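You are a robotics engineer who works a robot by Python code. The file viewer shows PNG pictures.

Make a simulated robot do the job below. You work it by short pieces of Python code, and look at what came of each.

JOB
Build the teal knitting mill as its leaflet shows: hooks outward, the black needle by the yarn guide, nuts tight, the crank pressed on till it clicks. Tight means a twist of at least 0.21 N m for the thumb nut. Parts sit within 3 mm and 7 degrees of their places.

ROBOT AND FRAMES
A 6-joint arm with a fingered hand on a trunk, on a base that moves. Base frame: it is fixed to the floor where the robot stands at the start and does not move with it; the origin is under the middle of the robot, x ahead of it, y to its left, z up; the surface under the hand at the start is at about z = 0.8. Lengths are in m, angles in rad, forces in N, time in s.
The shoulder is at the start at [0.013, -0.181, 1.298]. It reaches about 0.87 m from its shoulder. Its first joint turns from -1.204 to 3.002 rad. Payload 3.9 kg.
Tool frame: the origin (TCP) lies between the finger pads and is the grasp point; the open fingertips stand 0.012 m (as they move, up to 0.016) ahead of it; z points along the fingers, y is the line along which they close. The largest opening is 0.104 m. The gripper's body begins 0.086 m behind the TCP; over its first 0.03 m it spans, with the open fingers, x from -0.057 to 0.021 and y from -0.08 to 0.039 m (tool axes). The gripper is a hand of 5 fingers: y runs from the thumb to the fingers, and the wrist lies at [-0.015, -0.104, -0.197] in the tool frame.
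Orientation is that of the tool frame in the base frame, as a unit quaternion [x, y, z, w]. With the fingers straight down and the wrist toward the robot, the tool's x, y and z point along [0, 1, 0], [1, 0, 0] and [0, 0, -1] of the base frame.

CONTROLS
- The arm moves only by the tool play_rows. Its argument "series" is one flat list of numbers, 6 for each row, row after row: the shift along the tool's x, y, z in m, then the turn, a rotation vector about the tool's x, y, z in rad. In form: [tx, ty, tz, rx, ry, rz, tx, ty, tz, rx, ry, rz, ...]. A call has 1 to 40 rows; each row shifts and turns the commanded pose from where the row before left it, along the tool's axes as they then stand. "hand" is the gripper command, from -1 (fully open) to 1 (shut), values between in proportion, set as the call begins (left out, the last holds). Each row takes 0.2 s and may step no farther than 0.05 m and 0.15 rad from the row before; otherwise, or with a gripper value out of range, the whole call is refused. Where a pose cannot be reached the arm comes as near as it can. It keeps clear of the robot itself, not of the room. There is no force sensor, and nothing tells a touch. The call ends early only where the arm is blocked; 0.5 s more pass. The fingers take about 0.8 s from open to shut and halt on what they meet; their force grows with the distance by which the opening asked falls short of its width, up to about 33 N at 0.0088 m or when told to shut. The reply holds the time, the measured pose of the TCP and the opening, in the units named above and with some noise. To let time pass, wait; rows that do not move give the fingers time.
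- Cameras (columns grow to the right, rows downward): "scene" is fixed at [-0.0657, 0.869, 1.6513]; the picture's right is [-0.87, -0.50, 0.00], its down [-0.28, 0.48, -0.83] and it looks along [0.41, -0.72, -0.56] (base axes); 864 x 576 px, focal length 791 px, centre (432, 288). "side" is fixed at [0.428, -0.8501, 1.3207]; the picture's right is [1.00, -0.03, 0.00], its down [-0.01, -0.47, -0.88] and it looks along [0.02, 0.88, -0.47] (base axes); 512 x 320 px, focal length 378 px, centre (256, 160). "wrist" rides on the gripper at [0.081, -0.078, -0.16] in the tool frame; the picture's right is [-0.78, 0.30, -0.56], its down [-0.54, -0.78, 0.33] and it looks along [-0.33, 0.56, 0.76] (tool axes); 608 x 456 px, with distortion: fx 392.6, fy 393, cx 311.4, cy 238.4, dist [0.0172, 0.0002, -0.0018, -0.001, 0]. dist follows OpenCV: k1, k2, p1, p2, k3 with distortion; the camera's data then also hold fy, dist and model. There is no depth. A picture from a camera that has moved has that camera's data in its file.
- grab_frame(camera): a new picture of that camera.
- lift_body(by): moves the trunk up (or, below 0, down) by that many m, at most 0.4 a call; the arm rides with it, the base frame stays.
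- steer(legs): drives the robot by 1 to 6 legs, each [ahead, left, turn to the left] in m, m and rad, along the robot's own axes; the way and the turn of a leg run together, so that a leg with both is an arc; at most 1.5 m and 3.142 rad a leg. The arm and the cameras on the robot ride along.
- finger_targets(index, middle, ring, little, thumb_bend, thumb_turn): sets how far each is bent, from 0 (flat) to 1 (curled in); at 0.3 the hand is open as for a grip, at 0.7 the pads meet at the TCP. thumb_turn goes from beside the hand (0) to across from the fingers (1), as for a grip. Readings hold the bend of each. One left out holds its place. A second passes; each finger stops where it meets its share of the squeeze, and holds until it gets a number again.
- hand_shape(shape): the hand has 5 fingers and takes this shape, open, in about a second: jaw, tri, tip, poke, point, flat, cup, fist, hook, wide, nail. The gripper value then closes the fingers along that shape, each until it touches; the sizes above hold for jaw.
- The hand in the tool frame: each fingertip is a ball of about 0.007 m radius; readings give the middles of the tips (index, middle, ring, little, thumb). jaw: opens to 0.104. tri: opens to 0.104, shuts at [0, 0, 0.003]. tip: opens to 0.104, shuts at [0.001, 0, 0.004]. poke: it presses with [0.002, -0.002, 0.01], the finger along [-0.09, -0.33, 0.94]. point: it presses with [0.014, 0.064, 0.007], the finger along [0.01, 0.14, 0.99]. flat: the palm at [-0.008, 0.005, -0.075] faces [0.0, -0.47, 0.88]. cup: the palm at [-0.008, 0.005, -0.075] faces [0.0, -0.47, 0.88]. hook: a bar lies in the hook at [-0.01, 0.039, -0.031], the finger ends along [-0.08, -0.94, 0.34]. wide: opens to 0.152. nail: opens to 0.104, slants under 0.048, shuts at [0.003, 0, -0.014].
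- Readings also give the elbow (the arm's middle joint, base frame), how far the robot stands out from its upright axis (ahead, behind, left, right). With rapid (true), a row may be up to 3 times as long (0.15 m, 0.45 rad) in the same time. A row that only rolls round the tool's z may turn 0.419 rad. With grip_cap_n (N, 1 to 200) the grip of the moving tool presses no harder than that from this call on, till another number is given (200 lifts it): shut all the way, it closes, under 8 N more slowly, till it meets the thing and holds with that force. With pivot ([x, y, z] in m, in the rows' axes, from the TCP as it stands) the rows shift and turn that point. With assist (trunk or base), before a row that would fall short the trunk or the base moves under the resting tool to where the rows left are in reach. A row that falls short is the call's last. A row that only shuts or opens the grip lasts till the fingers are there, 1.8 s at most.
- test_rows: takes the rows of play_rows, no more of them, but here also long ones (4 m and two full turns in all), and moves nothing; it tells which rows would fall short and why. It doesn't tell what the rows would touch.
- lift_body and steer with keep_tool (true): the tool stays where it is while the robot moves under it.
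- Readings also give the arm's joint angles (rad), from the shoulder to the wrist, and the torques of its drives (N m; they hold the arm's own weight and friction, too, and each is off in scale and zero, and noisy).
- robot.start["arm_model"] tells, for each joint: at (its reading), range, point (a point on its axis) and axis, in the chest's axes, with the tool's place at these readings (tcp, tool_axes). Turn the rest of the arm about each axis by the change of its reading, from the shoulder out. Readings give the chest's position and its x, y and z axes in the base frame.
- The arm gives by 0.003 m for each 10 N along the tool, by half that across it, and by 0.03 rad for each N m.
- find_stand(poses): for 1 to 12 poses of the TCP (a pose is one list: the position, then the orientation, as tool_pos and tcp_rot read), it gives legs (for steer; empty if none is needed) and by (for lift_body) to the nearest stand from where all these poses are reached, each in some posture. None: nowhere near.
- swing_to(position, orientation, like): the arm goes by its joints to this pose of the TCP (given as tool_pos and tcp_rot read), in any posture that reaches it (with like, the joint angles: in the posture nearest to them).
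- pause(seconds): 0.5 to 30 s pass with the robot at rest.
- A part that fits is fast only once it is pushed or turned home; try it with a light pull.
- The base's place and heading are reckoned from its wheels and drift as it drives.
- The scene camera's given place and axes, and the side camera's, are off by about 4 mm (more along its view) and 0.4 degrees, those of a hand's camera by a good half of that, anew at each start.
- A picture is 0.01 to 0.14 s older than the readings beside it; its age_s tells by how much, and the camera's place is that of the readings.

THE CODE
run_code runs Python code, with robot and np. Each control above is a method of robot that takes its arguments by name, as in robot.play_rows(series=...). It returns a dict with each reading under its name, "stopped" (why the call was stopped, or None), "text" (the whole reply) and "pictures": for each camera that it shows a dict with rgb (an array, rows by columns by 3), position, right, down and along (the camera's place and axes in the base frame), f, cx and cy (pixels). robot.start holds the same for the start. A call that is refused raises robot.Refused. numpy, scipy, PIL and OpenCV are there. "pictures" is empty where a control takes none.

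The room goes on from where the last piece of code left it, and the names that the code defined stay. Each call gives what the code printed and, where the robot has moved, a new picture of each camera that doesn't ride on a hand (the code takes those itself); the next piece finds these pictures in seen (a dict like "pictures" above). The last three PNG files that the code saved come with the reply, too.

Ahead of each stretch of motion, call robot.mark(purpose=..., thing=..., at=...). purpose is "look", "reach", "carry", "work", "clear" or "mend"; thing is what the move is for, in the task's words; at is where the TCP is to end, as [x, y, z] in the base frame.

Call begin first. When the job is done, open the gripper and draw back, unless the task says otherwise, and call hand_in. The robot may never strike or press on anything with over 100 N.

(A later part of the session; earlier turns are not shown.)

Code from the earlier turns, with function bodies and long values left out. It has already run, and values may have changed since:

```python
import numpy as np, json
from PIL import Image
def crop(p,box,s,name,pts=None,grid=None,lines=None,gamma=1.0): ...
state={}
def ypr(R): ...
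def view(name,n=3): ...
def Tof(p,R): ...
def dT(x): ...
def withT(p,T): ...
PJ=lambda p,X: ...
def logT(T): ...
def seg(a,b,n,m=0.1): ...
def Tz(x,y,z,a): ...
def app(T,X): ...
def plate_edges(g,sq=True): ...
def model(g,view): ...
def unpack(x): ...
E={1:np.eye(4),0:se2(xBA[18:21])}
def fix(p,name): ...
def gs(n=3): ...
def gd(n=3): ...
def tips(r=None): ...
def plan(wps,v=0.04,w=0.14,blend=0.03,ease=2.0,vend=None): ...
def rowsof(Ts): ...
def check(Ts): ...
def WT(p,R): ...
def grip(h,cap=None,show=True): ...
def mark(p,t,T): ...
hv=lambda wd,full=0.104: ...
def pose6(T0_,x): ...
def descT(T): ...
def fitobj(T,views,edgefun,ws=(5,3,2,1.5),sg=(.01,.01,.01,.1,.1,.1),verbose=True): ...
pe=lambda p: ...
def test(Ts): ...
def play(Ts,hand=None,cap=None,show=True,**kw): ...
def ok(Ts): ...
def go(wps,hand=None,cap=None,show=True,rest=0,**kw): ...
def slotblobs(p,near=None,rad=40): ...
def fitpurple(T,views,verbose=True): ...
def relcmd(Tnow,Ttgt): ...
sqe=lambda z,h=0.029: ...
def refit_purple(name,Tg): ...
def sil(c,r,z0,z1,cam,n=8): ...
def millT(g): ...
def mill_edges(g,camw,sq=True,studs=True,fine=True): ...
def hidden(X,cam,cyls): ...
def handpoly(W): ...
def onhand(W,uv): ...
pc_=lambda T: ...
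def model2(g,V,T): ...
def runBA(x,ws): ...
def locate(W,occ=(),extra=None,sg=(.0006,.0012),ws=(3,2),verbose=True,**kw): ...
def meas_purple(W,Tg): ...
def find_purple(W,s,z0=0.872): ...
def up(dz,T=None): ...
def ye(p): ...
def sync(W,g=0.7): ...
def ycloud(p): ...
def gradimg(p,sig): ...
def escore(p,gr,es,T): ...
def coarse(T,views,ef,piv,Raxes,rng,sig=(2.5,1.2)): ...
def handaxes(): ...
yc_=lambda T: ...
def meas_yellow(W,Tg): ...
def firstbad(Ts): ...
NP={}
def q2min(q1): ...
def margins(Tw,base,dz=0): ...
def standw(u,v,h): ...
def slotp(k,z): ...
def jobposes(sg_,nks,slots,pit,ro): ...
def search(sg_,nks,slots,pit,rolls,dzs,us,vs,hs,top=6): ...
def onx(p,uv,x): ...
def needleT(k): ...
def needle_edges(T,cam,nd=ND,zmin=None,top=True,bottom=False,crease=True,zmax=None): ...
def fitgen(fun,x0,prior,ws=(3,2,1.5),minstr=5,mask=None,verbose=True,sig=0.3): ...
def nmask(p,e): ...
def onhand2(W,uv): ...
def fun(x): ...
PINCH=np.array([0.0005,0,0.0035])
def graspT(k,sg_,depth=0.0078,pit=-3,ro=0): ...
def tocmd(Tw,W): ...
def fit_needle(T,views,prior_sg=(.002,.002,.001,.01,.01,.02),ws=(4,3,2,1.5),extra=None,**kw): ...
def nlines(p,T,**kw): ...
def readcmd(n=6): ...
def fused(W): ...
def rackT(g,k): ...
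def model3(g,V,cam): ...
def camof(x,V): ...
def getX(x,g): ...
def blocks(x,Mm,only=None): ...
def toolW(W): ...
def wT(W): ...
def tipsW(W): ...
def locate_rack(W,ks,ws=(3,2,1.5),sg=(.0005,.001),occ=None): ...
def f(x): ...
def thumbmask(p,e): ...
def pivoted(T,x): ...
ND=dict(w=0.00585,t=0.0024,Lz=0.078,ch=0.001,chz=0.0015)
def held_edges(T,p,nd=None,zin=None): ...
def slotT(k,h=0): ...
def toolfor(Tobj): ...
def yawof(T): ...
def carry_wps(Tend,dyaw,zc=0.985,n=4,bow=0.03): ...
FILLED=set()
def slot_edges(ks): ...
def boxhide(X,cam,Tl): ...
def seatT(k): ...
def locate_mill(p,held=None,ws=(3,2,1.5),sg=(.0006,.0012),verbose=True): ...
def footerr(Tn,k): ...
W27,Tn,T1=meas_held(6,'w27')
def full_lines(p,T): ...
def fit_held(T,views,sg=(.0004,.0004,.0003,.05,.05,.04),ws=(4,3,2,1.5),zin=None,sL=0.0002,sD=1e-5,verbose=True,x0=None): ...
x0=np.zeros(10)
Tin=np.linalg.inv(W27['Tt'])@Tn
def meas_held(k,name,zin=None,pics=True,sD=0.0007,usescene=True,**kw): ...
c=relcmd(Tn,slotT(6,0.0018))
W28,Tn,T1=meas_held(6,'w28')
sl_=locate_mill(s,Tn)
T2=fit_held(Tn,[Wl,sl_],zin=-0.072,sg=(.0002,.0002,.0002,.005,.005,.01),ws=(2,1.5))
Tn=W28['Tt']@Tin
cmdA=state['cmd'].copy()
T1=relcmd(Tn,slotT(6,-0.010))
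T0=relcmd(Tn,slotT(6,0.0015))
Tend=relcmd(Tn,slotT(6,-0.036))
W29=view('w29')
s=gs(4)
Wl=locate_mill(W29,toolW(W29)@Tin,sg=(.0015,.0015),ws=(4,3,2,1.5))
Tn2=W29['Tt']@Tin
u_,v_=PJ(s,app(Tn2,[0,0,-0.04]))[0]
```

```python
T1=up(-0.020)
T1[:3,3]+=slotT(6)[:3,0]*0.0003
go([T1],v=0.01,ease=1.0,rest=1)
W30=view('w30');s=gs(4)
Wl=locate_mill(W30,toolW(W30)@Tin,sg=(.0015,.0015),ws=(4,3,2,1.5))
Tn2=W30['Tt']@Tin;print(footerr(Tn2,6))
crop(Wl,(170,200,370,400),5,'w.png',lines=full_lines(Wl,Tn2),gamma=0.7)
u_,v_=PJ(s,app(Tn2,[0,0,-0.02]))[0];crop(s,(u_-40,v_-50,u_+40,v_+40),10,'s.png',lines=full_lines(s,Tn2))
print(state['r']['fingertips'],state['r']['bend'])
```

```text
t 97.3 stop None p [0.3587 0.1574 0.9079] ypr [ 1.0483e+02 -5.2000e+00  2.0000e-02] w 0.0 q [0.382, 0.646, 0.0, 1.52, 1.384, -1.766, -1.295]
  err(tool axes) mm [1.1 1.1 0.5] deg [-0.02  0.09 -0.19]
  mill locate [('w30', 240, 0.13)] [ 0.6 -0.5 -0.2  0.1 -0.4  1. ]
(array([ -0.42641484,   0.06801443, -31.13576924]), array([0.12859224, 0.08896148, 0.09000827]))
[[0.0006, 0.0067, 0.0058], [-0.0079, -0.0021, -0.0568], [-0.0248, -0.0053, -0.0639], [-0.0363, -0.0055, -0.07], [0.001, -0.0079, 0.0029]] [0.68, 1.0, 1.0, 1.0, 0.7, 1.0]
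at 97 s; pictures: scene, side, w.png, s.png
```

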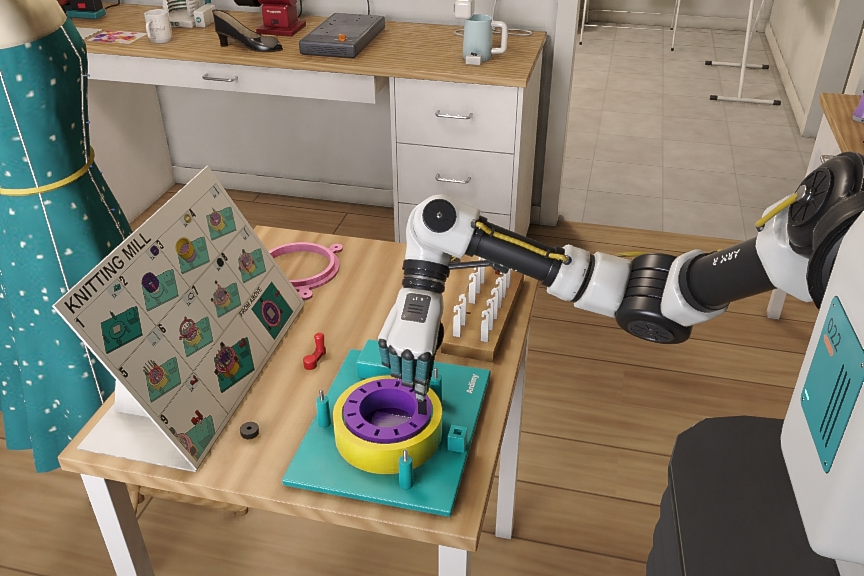

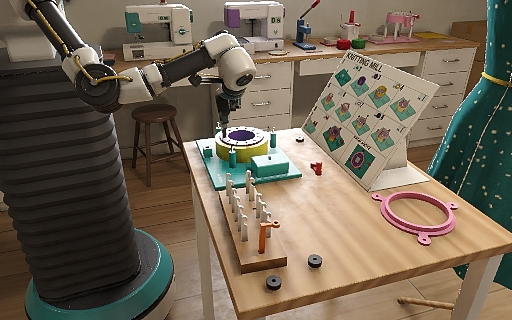

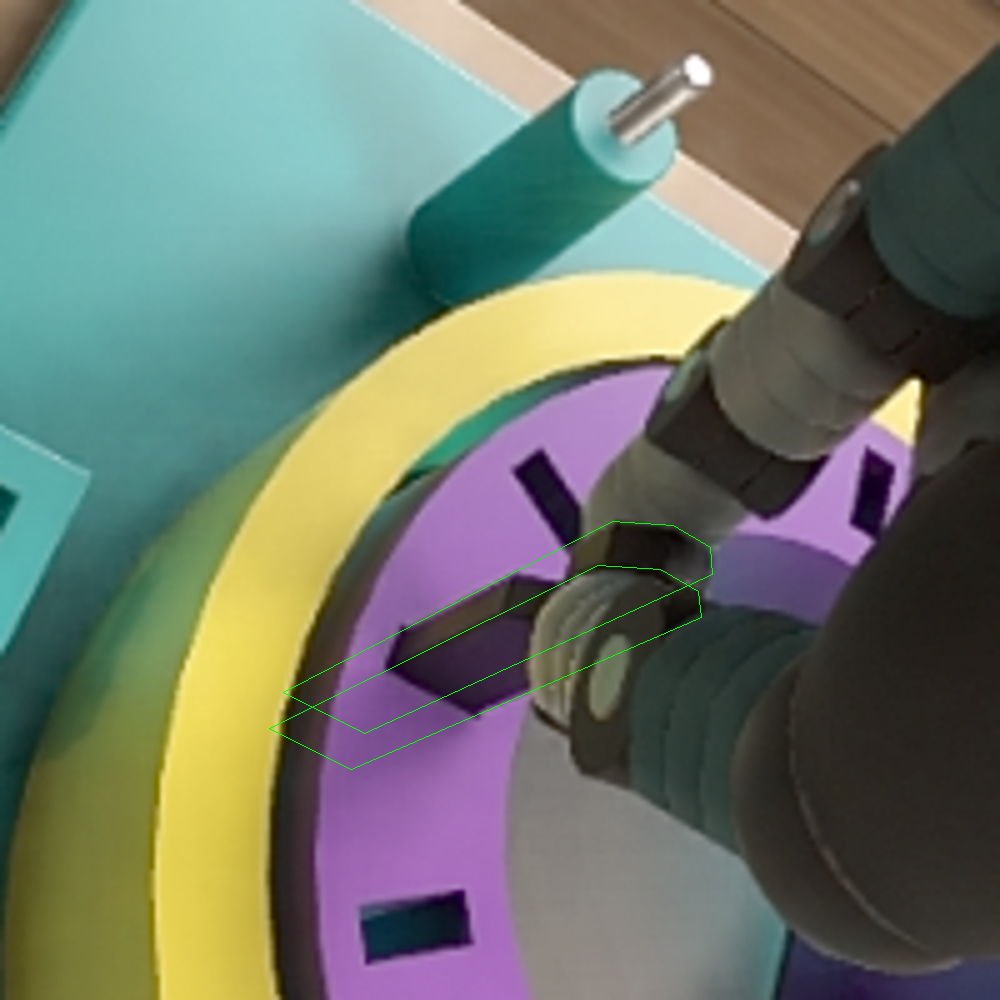

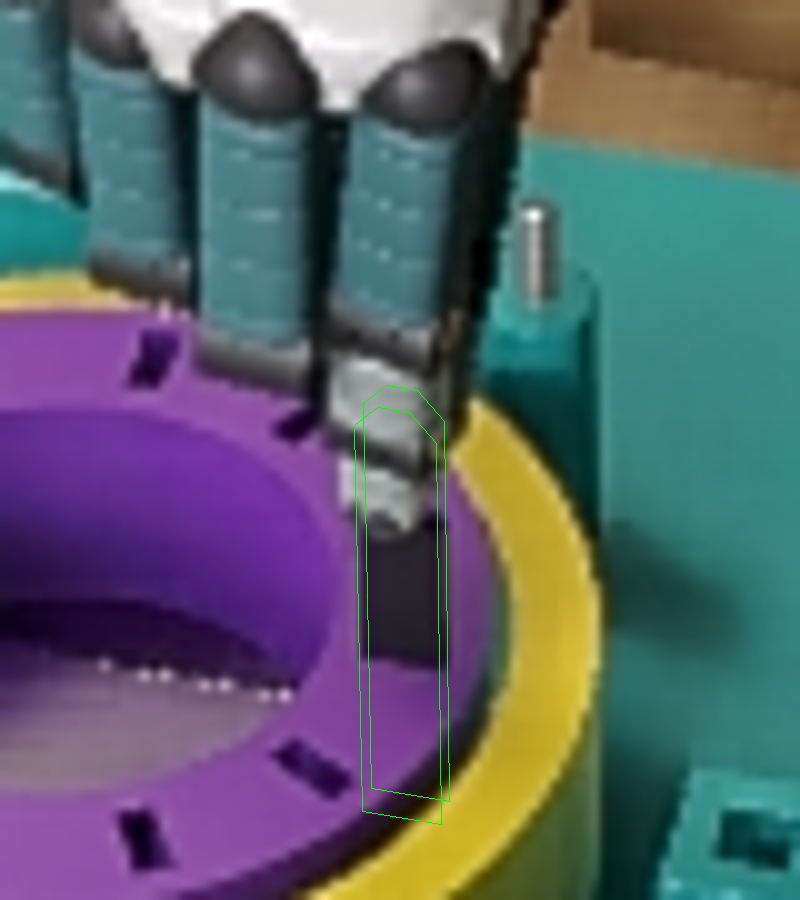

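```python
mark('clear','black needle',state['cmd'])
grip(hv(0.012))
W31=view('w31');s=gs(4)
Wl=locate_mill(W31,toolW(W31)@Tin,sg=(.0015,.0015),ws=(4,3,2,1.5))
crop(Wl,(170,200,370,400),5,'w.png',lines=full_lines(Wl,slotT(6,-0.038)),gamma=0.6)
u_,v_=PJ(s,app(Tn2,[0,0,-0.02]))[0];crop(s,(u_-40,v_-50,u_+40,v_+40),10,'s.png',lines=full_lines(s,slotT(6,-0.038)))
d=gd(4);u_,v_=PJ(d,app(Tn2,[0,0,-0.02]))[0];crop(d,(u_-30,v_-30,u_+30,v_+30),12,'d.png',lines=full_lines(d,slotT(6,-0.038)))
```

```text
t 98.6 stop None p [0.3588 0.1573 0.9082] ypr [ 1.0484e+02 -5.1900e+00 -1.0000e-01] w 0.0109 q [0.382, 0.646, 0.0, 1.522, 1.384, -1.766, -1.293]
  err(tool axes) mm [1.  1.  0.2] deg [-0.01 -0.02 -0.2 ]
  bend [0.64, 0.95, 0.96, 0.98, 0.65, 1.0] tips [[0.0005, 0.0125, 0.0049], [-0.0077, -0.0035, -0.0512], [-0.0254, -0.0083, -0.057], [-0.0359, -0.0086, -0.0644], [0.0004, -0.0147, 0.0023]]
  mill locate [('w31', 245, 0.13)] [ 0.6 -0.4 -0.2  0.   0.2  1. ]
at 99 s; pictures: scene, side, w.png, s.png, d.png
```

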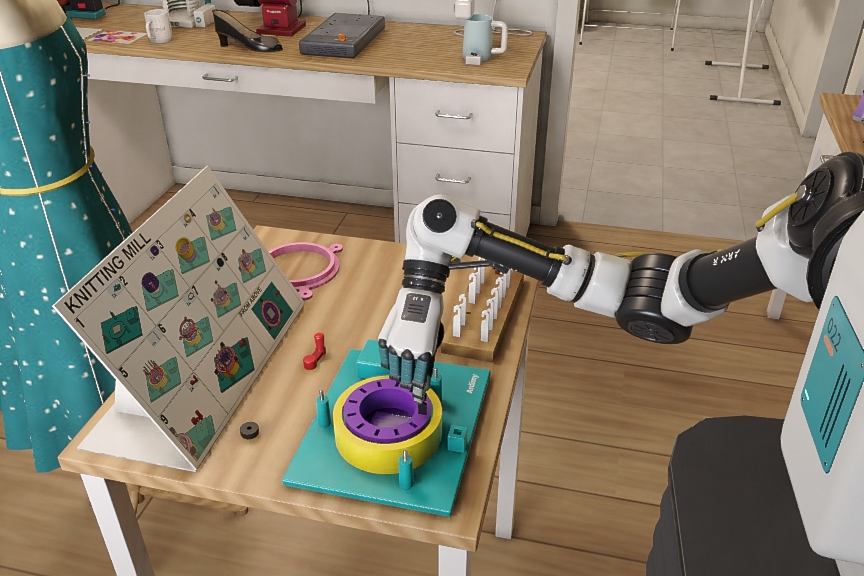

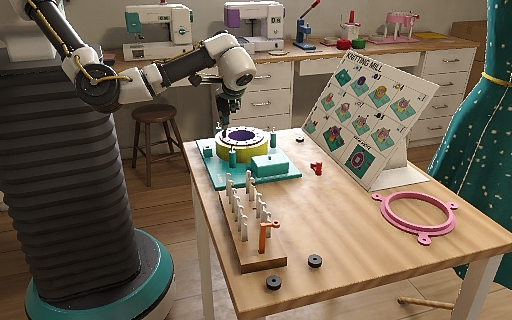

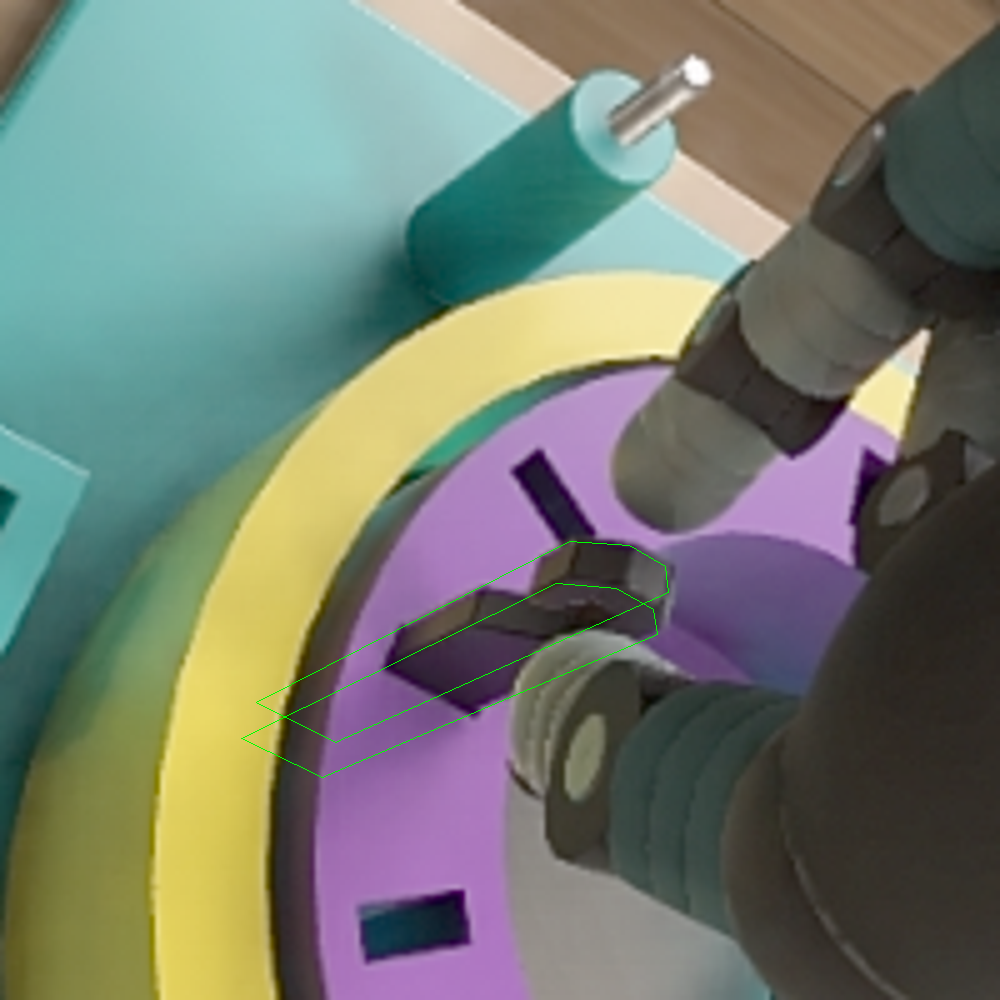

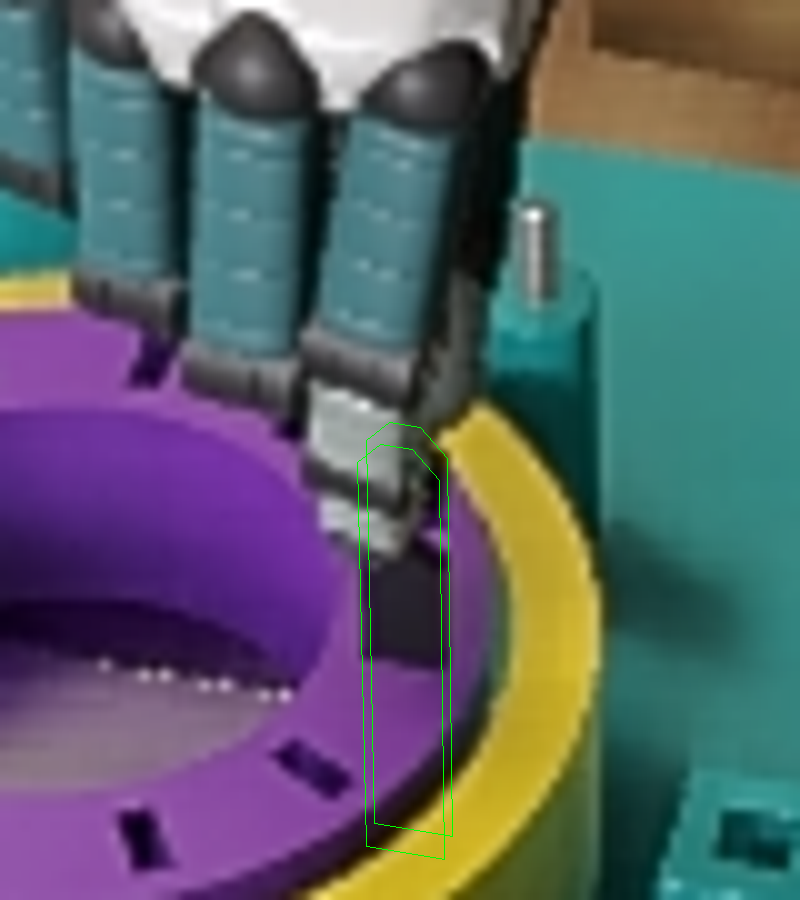

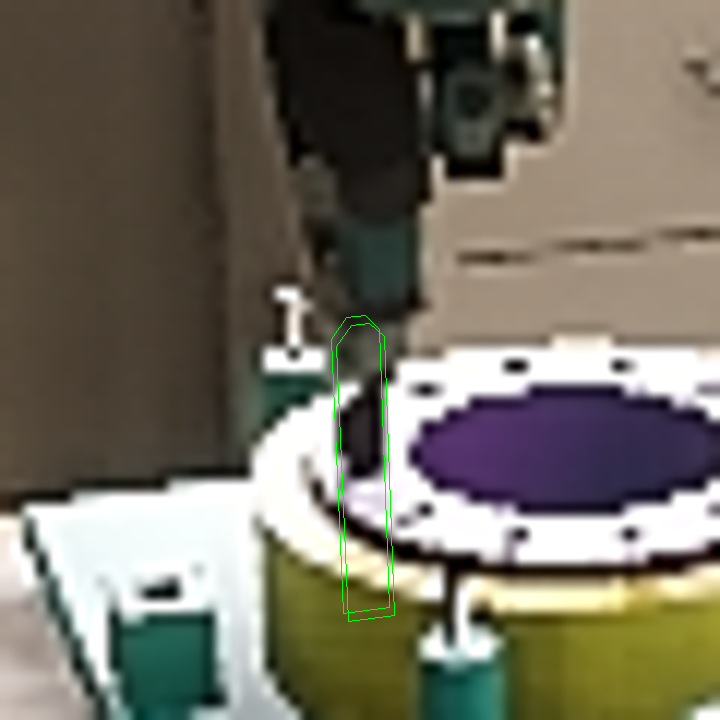

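```python
FILLED.add(6);RACK=[k for k in NP if k!=(0,2)]
def yawof(T): return ypr(T[:3,:3])[0]
def wrapd(y,lo=-110): return (y-lo)%360+lo
def to_rack(nk,sg_,pit=-3,ro=0,lo=-110,zc=0.95,bow=0.03,hand=None,dry=False):
    Tg=graspT(nk,sg_,pit=pit,ro=ro);Tp=np.linalg.inv(E[state['stand']])@up(0.020,Tg)
    dy=wrapd(yawof(Tp),lo)-wrapd(yawof(state['cmd']),lo)
    a=up(0);a[2,3]=max(a[2,3],zc-0.008)
    wps=[a]+carry_wps(Tp,dy,zc=zc,n=4,bow=bow)[:-1];b=Tp.copy();b[2,3]=zc-0.02;wps+=[b,Tp]
    kw=dict(v=[0.02]+[0.04]*4+[0.02],w=0.145)
    if dry: Ts=plan(wps,**kw);return len(Ts),dy,ok(Ts)
    mark('reach','white needle',np.linalg.inv(E[state['stand']])@Tg)
    return go(wps,hand=hand,rest=1,**kw)
print(to_rack((0,3),-90,dry=True))
```

```text
(28, np.float64(-182.07999999999998), None)
at 99 s; pictures: scene, side
```

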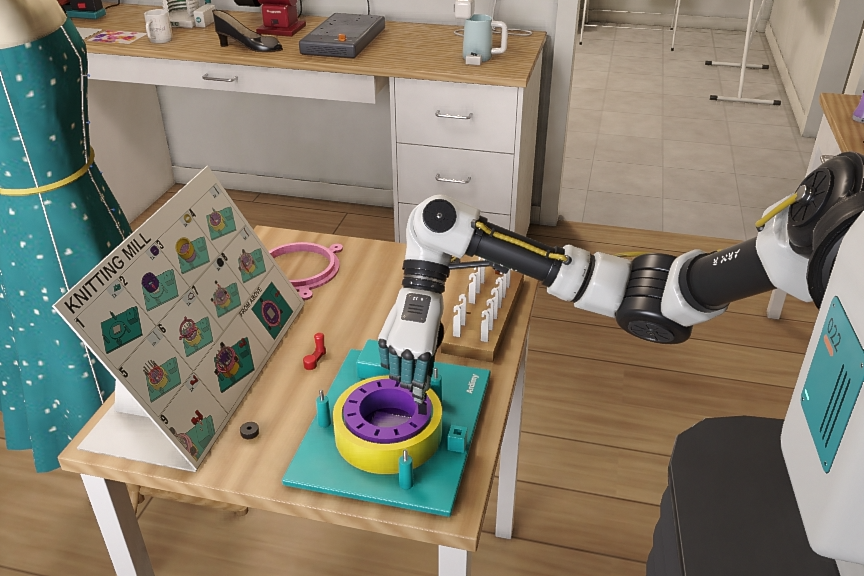

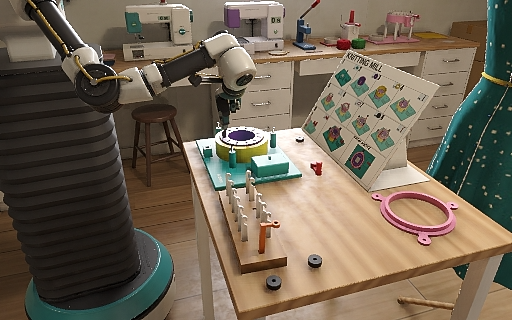

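```python
nk=(0,3)
to_rack(nk,-90)
def see_rack(name,nk):
    W=view(name);Wl=locate_rack(W,RACK,ws=(5,3,2,1.5),sg=(.0015,.002))
    crop(Wl,(120,150,480,456),3,'w.png',lines=sum([nlines(Wl,needleT(k),zmin=-0.06,crease=False) for k in RACK],[]))
    print('  tool in needle frame',(app(np.linalg.inv(needleT(nk)),app(W['Tt'],PINCH))*1000).round(1))
    return W
W32=see_rack('w32',nk)
```

```text
t 104.7 stop None p [ 0.4473 -0.1745  0.9003] ypr [-77.02  -2.67   0.16] w 0.0103 q [0.417, 0.712, 0.0, 1.058, -0.047, -1.452, 1.426]
  err(tool axes) mm [-0.1 -1.   0.9] deg [ 0.33  0.18 -0.42]
  rack locate [('w32', 252, 0.12)] [-0.1  0.4  0.1 -0.1  0.1  3.8]
  tool in needle frame [ 0.1  0.5 11.1]
at 105 s; pictures: scene, side, w.png
```

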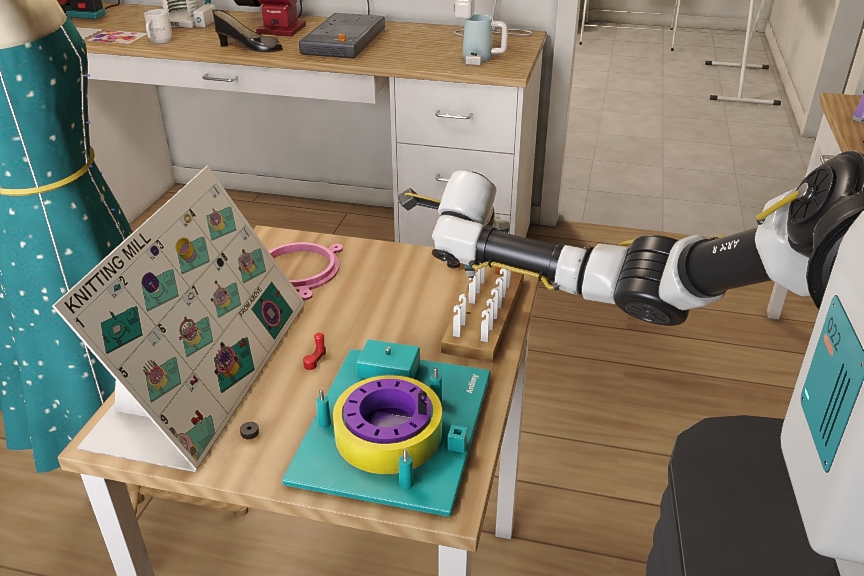

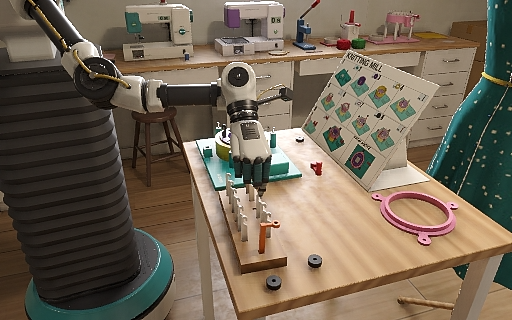

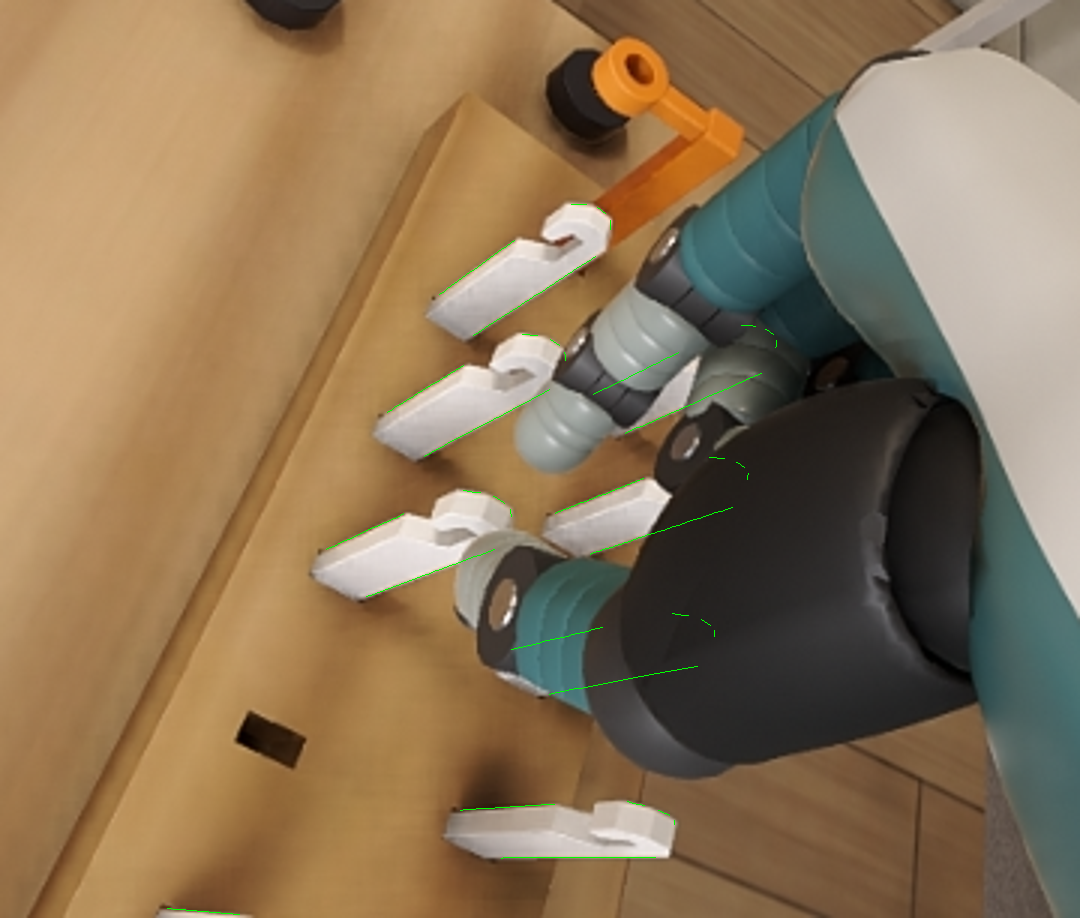

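```python
TinB=Tin.copy()
def pinch(nk,sg_,W,name,pit=-3,ro=0):
    Tg=tocmd(graspT(nk,sg_,pit=pit,ro=ro),W)
    go([Tg],v=0.012,ease=1.0,show=False)
    grip(1.0,5)
    RACK.remove(nk)
    W2=view(name);Wl=locate_rack(W2,RACK,ws=(4,3,2,1.5),sg=(.0015,.002))
    T0=needleT(nk);T1=fit_needle(T0,[Wl],prior_sg=(.0006,.0006,.0002,.015,.015,.02),zmin=-0.06,crease=False)
    Ti=np.linalg.inv(W2['Tt'])@T1
    print('  needle moved',(logT(np.linalg.inv(T0)@T1)*[1000,1000,1000,57.3,57.3,57.3]).round(2),' in hand vs black',(logT(np.linalg.inv(TinB)@Ti)*[1000,1000,1000,57.3,57.3,57.3]).round(2))
    crop(Wl,(195,290,325,385),8,'w.png',lines=full_lines(Wl,T1))
    return W2,Ti
W33,Ti0=pinch(nk,-90,W32,'w33')
```

```text
t 107.1 stop None p [ 0.4479 -0.1756  0.8815] ypr [-77.59  -3.06  -0.45] w 0.0 q [0.436, 0.684, 0.0, 0.983, -0.084, -1.403, 1.435]
  err(tool axes) mm [ 0.4 -0.3  0.9] deg [ 0.2  -0.29  0.03]
  bend [0.69, 0.96, 0.98, 0.99, 0.68, 1.0] tips [[0.0026, 0.0054, 0.0042], [-0.0085, -0.0042, -0.0525], [-0.0248, -0.0064, -0.0596], [-0.0363, -0.0065, -0.0656], [0.0004, -0.0099, 0.0034]]
  rack locate [('w33', 166, 0.15)] [-0.8  0.2  0.   0.2 -0.   2.7]
  fit [('w33', 28, 0.11)]
  needle moved [-0.7   0.25 -0.   -0.68  0.04  0.98]  in hand vs black [-0.62  1.04 -2.14 -3.02 -0.36  0.08]
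at 107 s; pictures: scene, side, w.png
```

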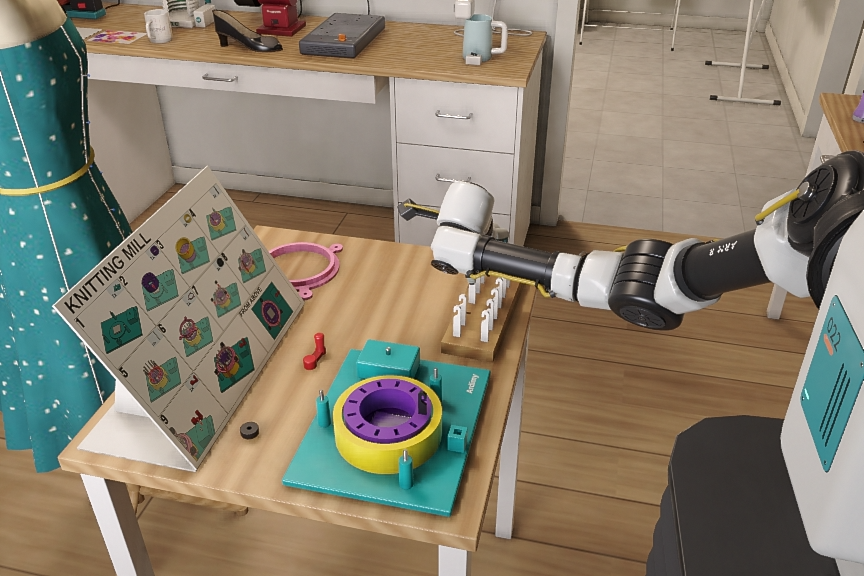

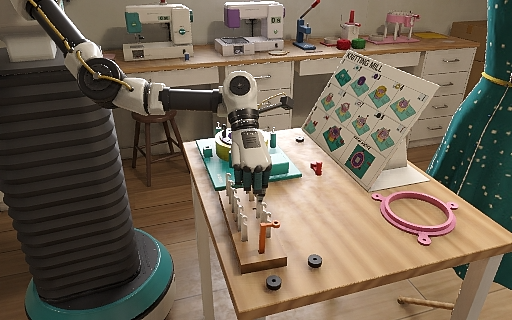

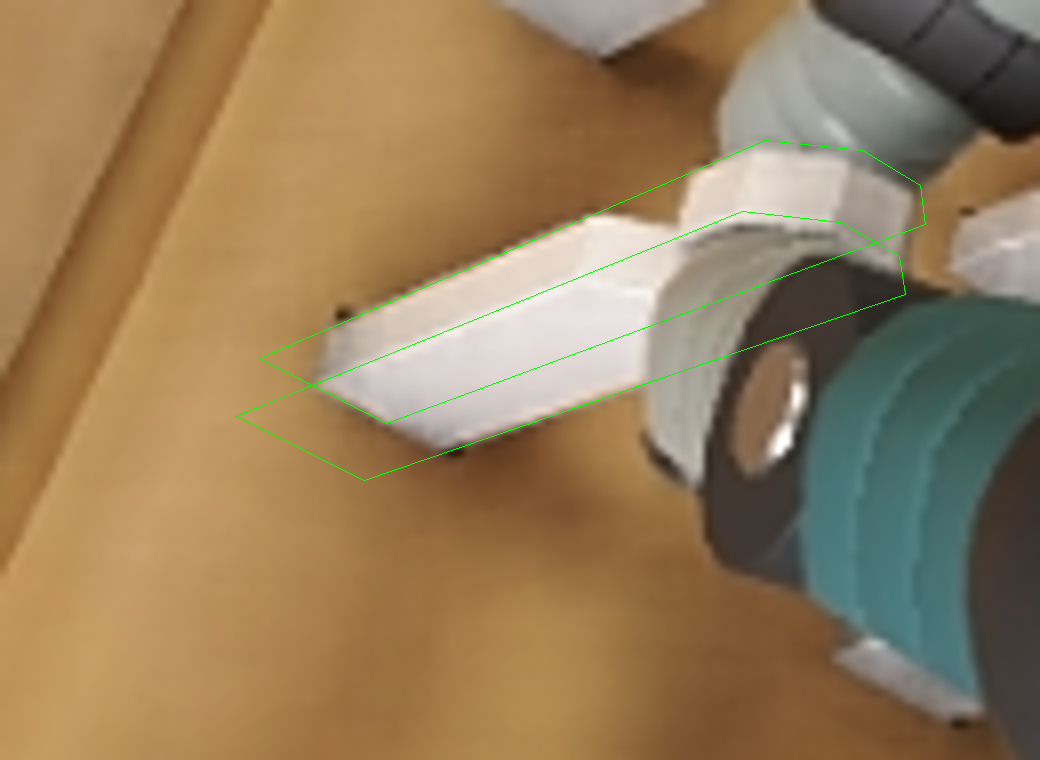

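```python
def to_slot(k,lo=-110,zc=0.992,bow=0.03,hov=0.006,dry=False):
    Te=toolfor(slotT(k,hov))
    dy=wrapd(yawof(Te),lo)-wrapd(yawof(state['cmd']),lo)
    a=up(0.022);b=up(0);b[2,3]=zc-0.012
    wps=[a,b]+carry_wps(Te,dy,zc=zc,n=4,bow=bow);c=up(0.015,Te);wps+=[c,Te]
    kw=dict(v=[0.011,0.035]+[0.04]*4+[0.025,0.01],w=0.145)
    if dry: Ts=plan(wps,**kw);return len(Ts),dy,ok(Ts)
    mark('carry','white needle',toolfor(slotT(k,-0.026)))
    return go(wps,rest=1,**kw)
def predict(Ti0,tilt=2.3):
    return pivoted(Ti0,np.r_[0,0,0,0,0,0])@Tof([0,0,-0.009],np.eye(3))@dT(np.r_[0,0,0,np.radians(tilt),0,0])@Tof([0,0,0.009],np.eye(3))
Tin=predict(Ti0,3.0);print((logT(np.linalg.inv(TinB)@Tin)*[1000,1000,1000,57.3,57.3,57.3]).round(2))
print(to_slot(5,dry=True))
to_slot(5)
W34,T2,T1=meas_held(5,'w34',sD=0.001)
```

```text
[-0.62  0.57 -2.12 -0.02 -0.36  0.09]
(28, np.float64(152.20999999999998), None)
t 113.1 stop None p [0.357  0.1834 0.9485] ypr [74.72 -5.61 -0.4 ] w 0.0 q [0.154, 0.77, 0.0, 1.915, 1.283, -1.356, -0.648]
  err(tool axes) mm [-0.2 -0.1 -1.1] deg [-0.27 -0.07 -0.05]
  mill locate [('w34', 221, 0.15)] [ 2.3 -1.   0.4 -0.1  0.1  0.3]
  foot (radial,tang,height) wrist [7.42 2.84 6.6 ] [ 1.7 -3.6 -0.8] [('w34', 94, 0.22)] 
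   +scene [7.08 2.67 6.13] [ 1.9 -3.4 -1.1] [('w34', 95, 0.25), ('scene', 31, 0.39)] depth -0.55
at 113 s; pictures: scene, side, w.png, s.png
```

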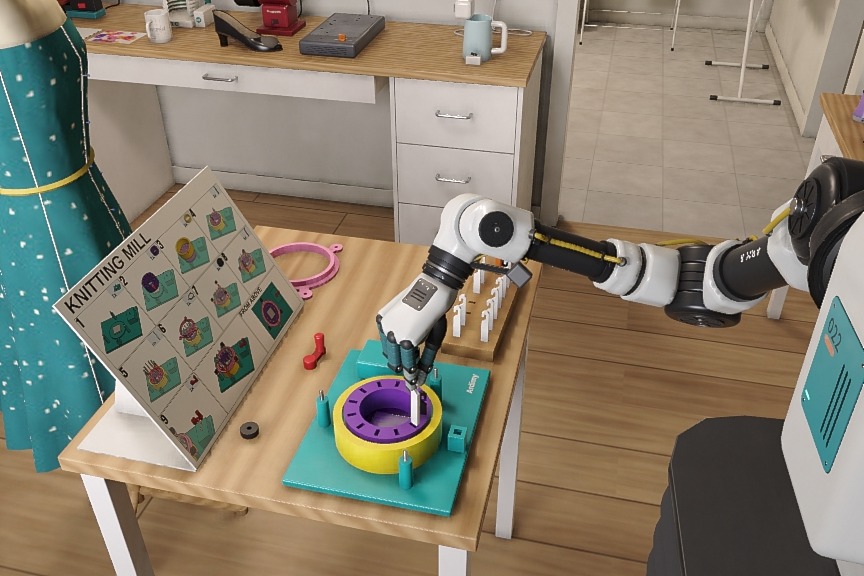

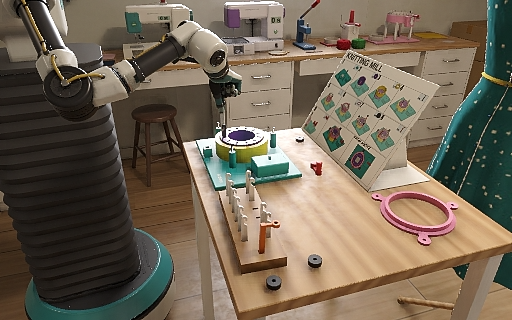

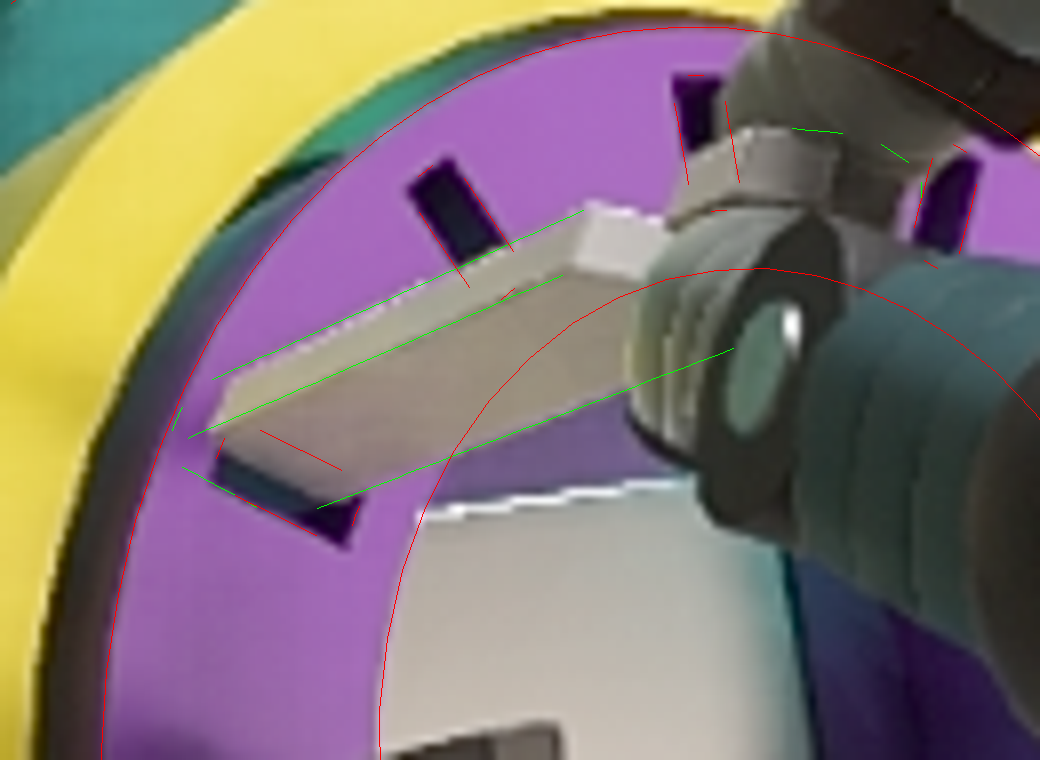

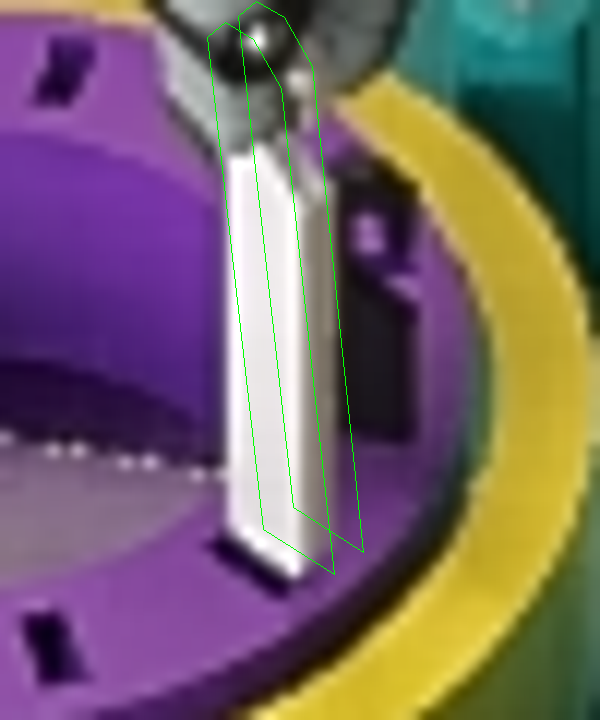

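```python
from scipy.ndimage import map_coordinates, gaussian_filter
def wscore(p,T,off):
    es,wt=needle_edges(T,p['position'],zmin=-0.077,top=False,bottom=False,crease=False,zmax=-0.04)
    c=app(np.linalg.inv(T),p['position']);w,t=ND['w'],ND['t'];sx=np.sign(c[0]);sy=np.sign(c[1])
    es=es+[seg((-w,sy*t,-0.0775),(w,sy*t,-0.0775),12,0.1),seg((sx*w,-t,-0.0775),(sx*w,t,-0.0775),6,0.15)]
    cen=PJ(p,app(T,[0,0,-0.06]))[0];A=[];B=[]
    for e in es:
        u=PJ(p,app(T,e));d=u[-1]-u[0];n=np.array([d[1],-d[0]])/np.linalg.norm(d);n*=np.sign(n@(u.mean(0)-cen));A.append(u-off*n);B.append(u+off*n)
    A=np.concatenate(A);B=np.concatenate(B)
    if 'Gs' not in p:p['Gs']=gaussian_filter(p['rgb'][:,:,1].astype(float),0.5)
    g=lambda u:map_coordinates(p['Gs'],[u[:,1],u[:,0]],order=1,mode='nearest')
    return np.tanh((g(A)-g(B))/25).mean()
def wcoarse(T,views,rng=5):
    best=(-9,None)
    for ax in np.arange(-rng,rng+.1,0.7):
        for ay in np.arange(-rng,rng+.1,0.7):
            Tx=pivoted(T,np.r_[0,0,0,np.radians([ax,ay,0])]);sc=sum(wscore(p,Tx,1.2 if p['name'][0]=='w' else 0.9) for p in views)
            if sc>best[0]:best=(sc,Tx,ax,ay)
    from scipy.optimize import minimize
    T0=best[1];sc_=np.array([.001]*3+[.01]*2)
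    f=lambda x:-sum(wscore(p,pivoted(T0,np.r_[x*sc_,0]),1.0 if p['name'][0]=='w' else 0.8) for p in views)+0.02*(x[:3]**2).sum()
    r=minimize(f,np.zeros(5),method='Nelder-Mead',options=dict(initial_simplex=np.r_[np.zeros((1,5)),np.eye(5)*0.7],maxfev=400,xatol=.02,fatol=1e-3))
    print('  coarse',np.round([best[0],best[2],best[3],-r.fun],2),r.x.round(2))
    return pivoted(T0,np.r_[r.x*sc_,0])
def meas_white(k,name,W=None,sD=0.001,usescene=True,Tg=None):
    if W is None:W=view(name)
    s=gs(4);T_=toolW(W)@Tin
    Wl=locate_mill(W,T_,sg=(.0015,.0015),ws=(4,3,2,1.5));sl_=locate_mill(s,T_,verbose=False);T_=W['Tt']@Tin
    vs=[Wl,sl_] if usescene else [Wl]
    T0=wcoarse(T_,vs);print('  coarse foot',footerr(T0,k)[0].round(2),footerr(T0,k)[1].round(1))
    T1=fit_held(T0,vs,sD=sD if usescene else 1e-5,ws=(2,1.5,1.5),verbose=False);e=footerr(T1,k)
    print('  foot (radial,tang,height)',e[0].round(2),e[1].round(1),state['fitstat'],'x',(state['heldx']*1000).round(2),'\n  vs prior',(logT(np.linalg.inv(T_)@T1)*[1000,1000,1000,57.3,57.3,57.3]).round(2))
    a=crop(Wl,(195,290,325,385),7,'w.png',lines=state['heldlines'][0][1]+[(u,(255,0,0)) for u in Wl['lines']],gamma=0.7)
    u_,v_=PJ(s,app(T1,[0,0,-0.06]))[0];b=crop(s,(u_-20,v_-35,u_+20,v_+20),12,'s.png',lines=full_lines(sl_,T1))
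    im=Image.new('RGB',(a.width+b.width,max(a.height,b.height)));im.paste(a,(0,0));im.paste(b,(a.width,0));im.save('w.png');os.remove('s.png')
    return W,T1
import os
W34,Tn=meas_white(5,'w34',W34)
```

```text
  mill locate [('w34', 212, 0.14)] [ 2.3 -1.   0.4 -0.   0.1  0.2]
  coarse [1.9  1.3  1.3  1.87] [-0.13  0.26 -0.06 -0.56  0.18]
  coarse foot [ 4.57 -0.05  6.42] [-0.9 -1.5  0. ]
  foot (radial,tang,height) [4.66 0.07 6.6 ] [-1.  -0.9 -1. ] [('w34', 93, 0.2), ('scene', 60, 0.25)] x [ -0.6    0.1   -0.15  -1.11  -9.86 -18.52   0.1    0.04   0.43   0.37] 
  vs prior [ 0.81  0.12  0.13 -0.7  -1.02 -1.07]
at 113 s; pictures: w.png
```

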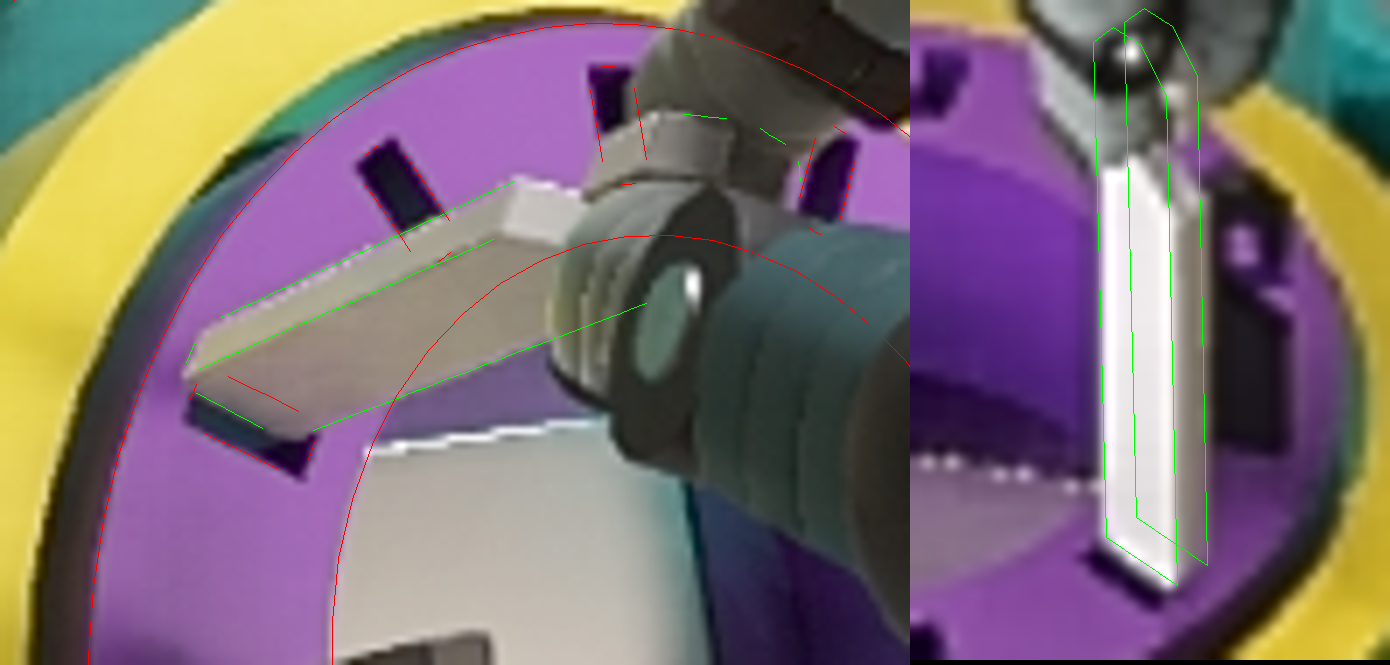

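```python
def start_in(k,W,Tn,name,d=0.007,usescene=True):
    global Tin
    Tin=np.linalg.inv(W['Tt'])@Tn
    state['DEL']=W['Tt'][:3,3]-(E[state['stand']]@state['cmd'])[:3,3];print('  tool - cmd (world mm)',(state['DEL']*1000).round(1))
    T0=relcmd(Tn,slotT(k,0.0035));T1=relcmd(Tn,slotT(k,0.001));T2=relcmd(Tn,slotT(k,-d))
    state['Tdeep']=relcmd(Tn,slotT(k,-0.026))
    go([T0,T1,T2],v=[0.005,0.002,0.004],ease=1.0,rest=1,show=False)
    W2=view(name);s=gs(4)
    Wl=locate_mill(W2,toolW(W2)@Tin,sg=(.0015,.0015),ws=(4,3,2,1.5));sl_=locate_mill(s,W2['Tt']@Tin,verbose=False)
    Tr=W2['Tt']@Tin;print('  rigid',footerr(Tr,k)[0].round(2),footerr(Tr,k)[1].round(1))
    # how far has the needle moved in the hand: picture difference round its shoulder and top
    a_=W['rgb'][300:335,262:310].astype(float);b_=W2['rgb'][300:335,262:310].astype(float)
    a=crop(Wl,(195,290,325,385),7,'w.png',lines=full_lines(Wl,Tr),gamma=0.7)
    u_,v_=PJ(s,app(Tr,[0,0,-0.05]))[0];b=crop(s,(u_-20,v_-35,u_+20,v_+20),12,'s.png',lines=full_lines(sl_,Tr))
    im=Image.new('RGB',(a.width+b.width,max(a.height,b.height)));im.paste(a,(0,0));im.paste(b,(a.width,0));im.save('w.png');os.remove('s.png')
    return W2
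W35=start_in(5,W34,Tn,'w35')
```

```text
tool - cmd (world mm) [-2.8 -0.6  0.4]
  mill locate [('w35', 219, 0.16)] [ 0.8 -0.3  0.1  0.   1.1  0.4]
  rigid [-0.26  0.09 -7.32] [ 0.1  0.1 -0.1]
at 115 s; pictures: scene, side, w.png
```

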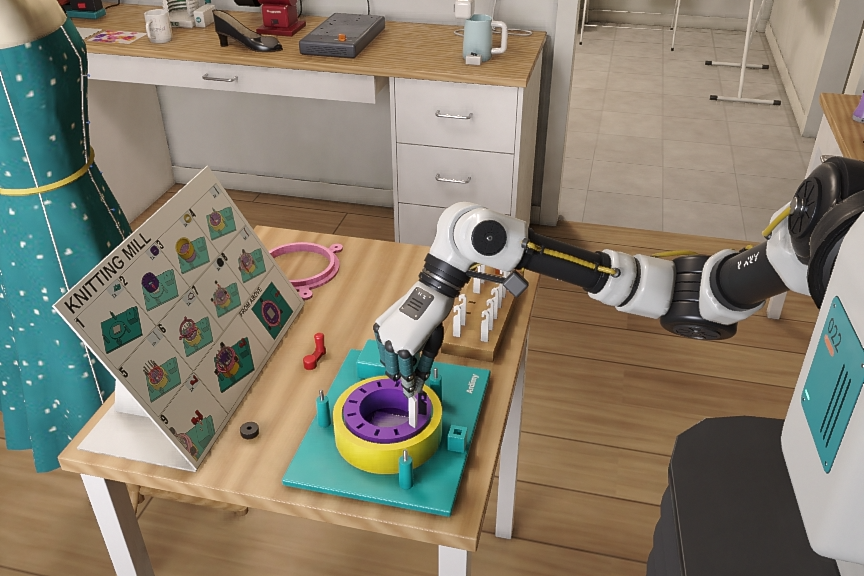

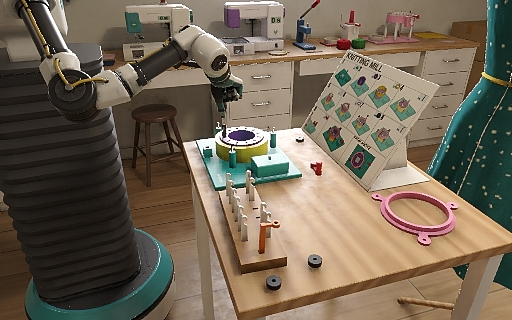

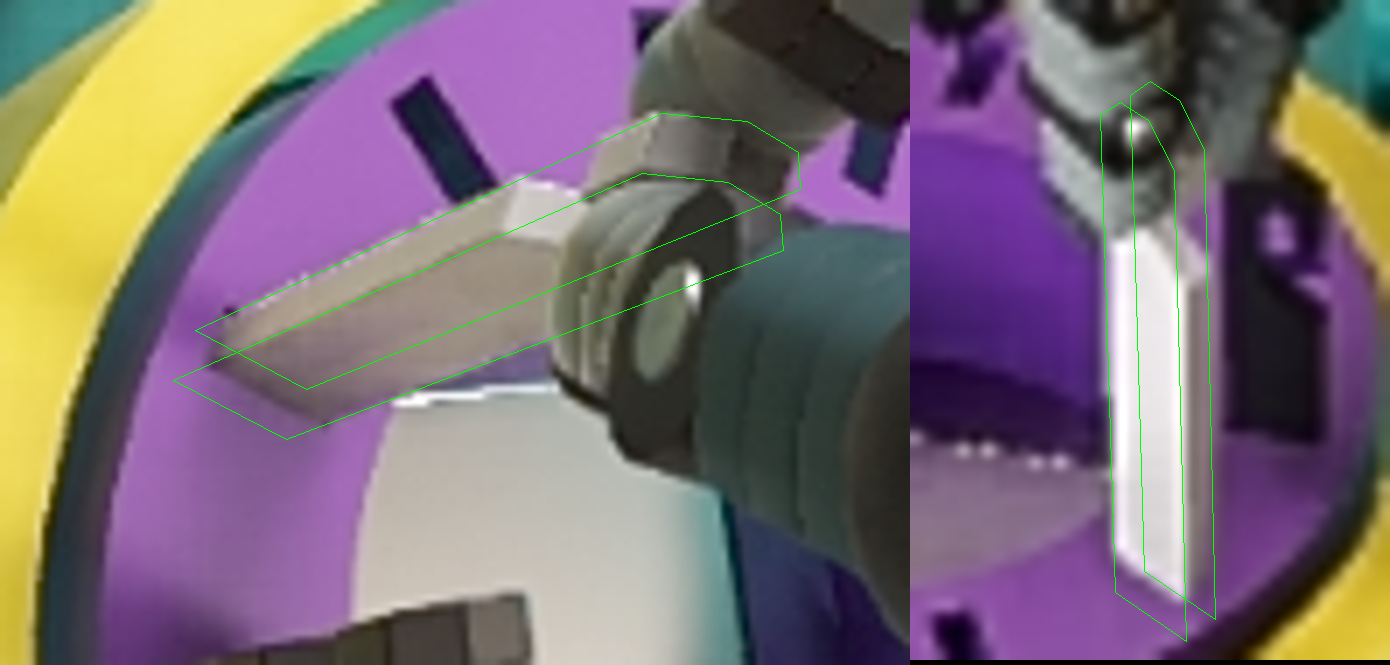

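```python
def finish(k,name):
    go([state['Tdeep']],v=0.011,ease=1.0,show=False)
    mark('clear','white needle',state['cmd'])
    play([state['cmd']],hv(0.012),show=False)
    W=view(name);FILLED.add(k)
    Wl=locate_mill(W,None,sg=(.0015,.0015),ws=(4,3,2,1.5))
    T=fit_needle(seatT(k),[Wl],prior_sg=(.0003,.0003,.003,.01,.01,.02),zmin=-0.039,crease=False,ws=(4,3,2))
    print('  seated',footerr(T,k)[0].round(1),footerr(T,k)[1].round(1))
    crop(Wl,(195,280,345,400),6,'seat.png',lines=full_lines(Wl,seatT(k)),gamma=0.7)
    return footerr(T,k)[0][2]
h=finish(5,'w36')
assert abs(h+38)<2
nk=(0,4);print(to_rack(nk,-90,dry=True))
to_rack(nk,-90);W37=see_rack('w37',nk)
```

```text
mill locate [('w36', 224, 0.13)] [ 0.9  0.1  0.3 -0.3  1.1  0.6]
  fit [('w36', 24, 0.18)]
  seated [ -0.3   0.1 -37.6] [0.1 0.2 0. ]
(24, np.float64(-153.19), None)
t 124.1 stop None p [ 0.4561 -0.2093  0.9019] ypr [-77.37  -2.63  -0.18] w 0.0104 q [0.501, 0.737, 0.0, 0.89, -0.049, -1.353, 1.368]
  err(tool axes) mm [ 0.9  0.9 -0.6] deg [ 0.37 -0.17 -0.07]
  rack locate [('w37', 182, 0.13)] [-0.3 -0.2  0.7 -0.5  0.3  1.5]
  tool in needle frame [ 0.3 -0.2 11.6]
at 124 s; pictures: scene, side, seat.png, w.png
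```

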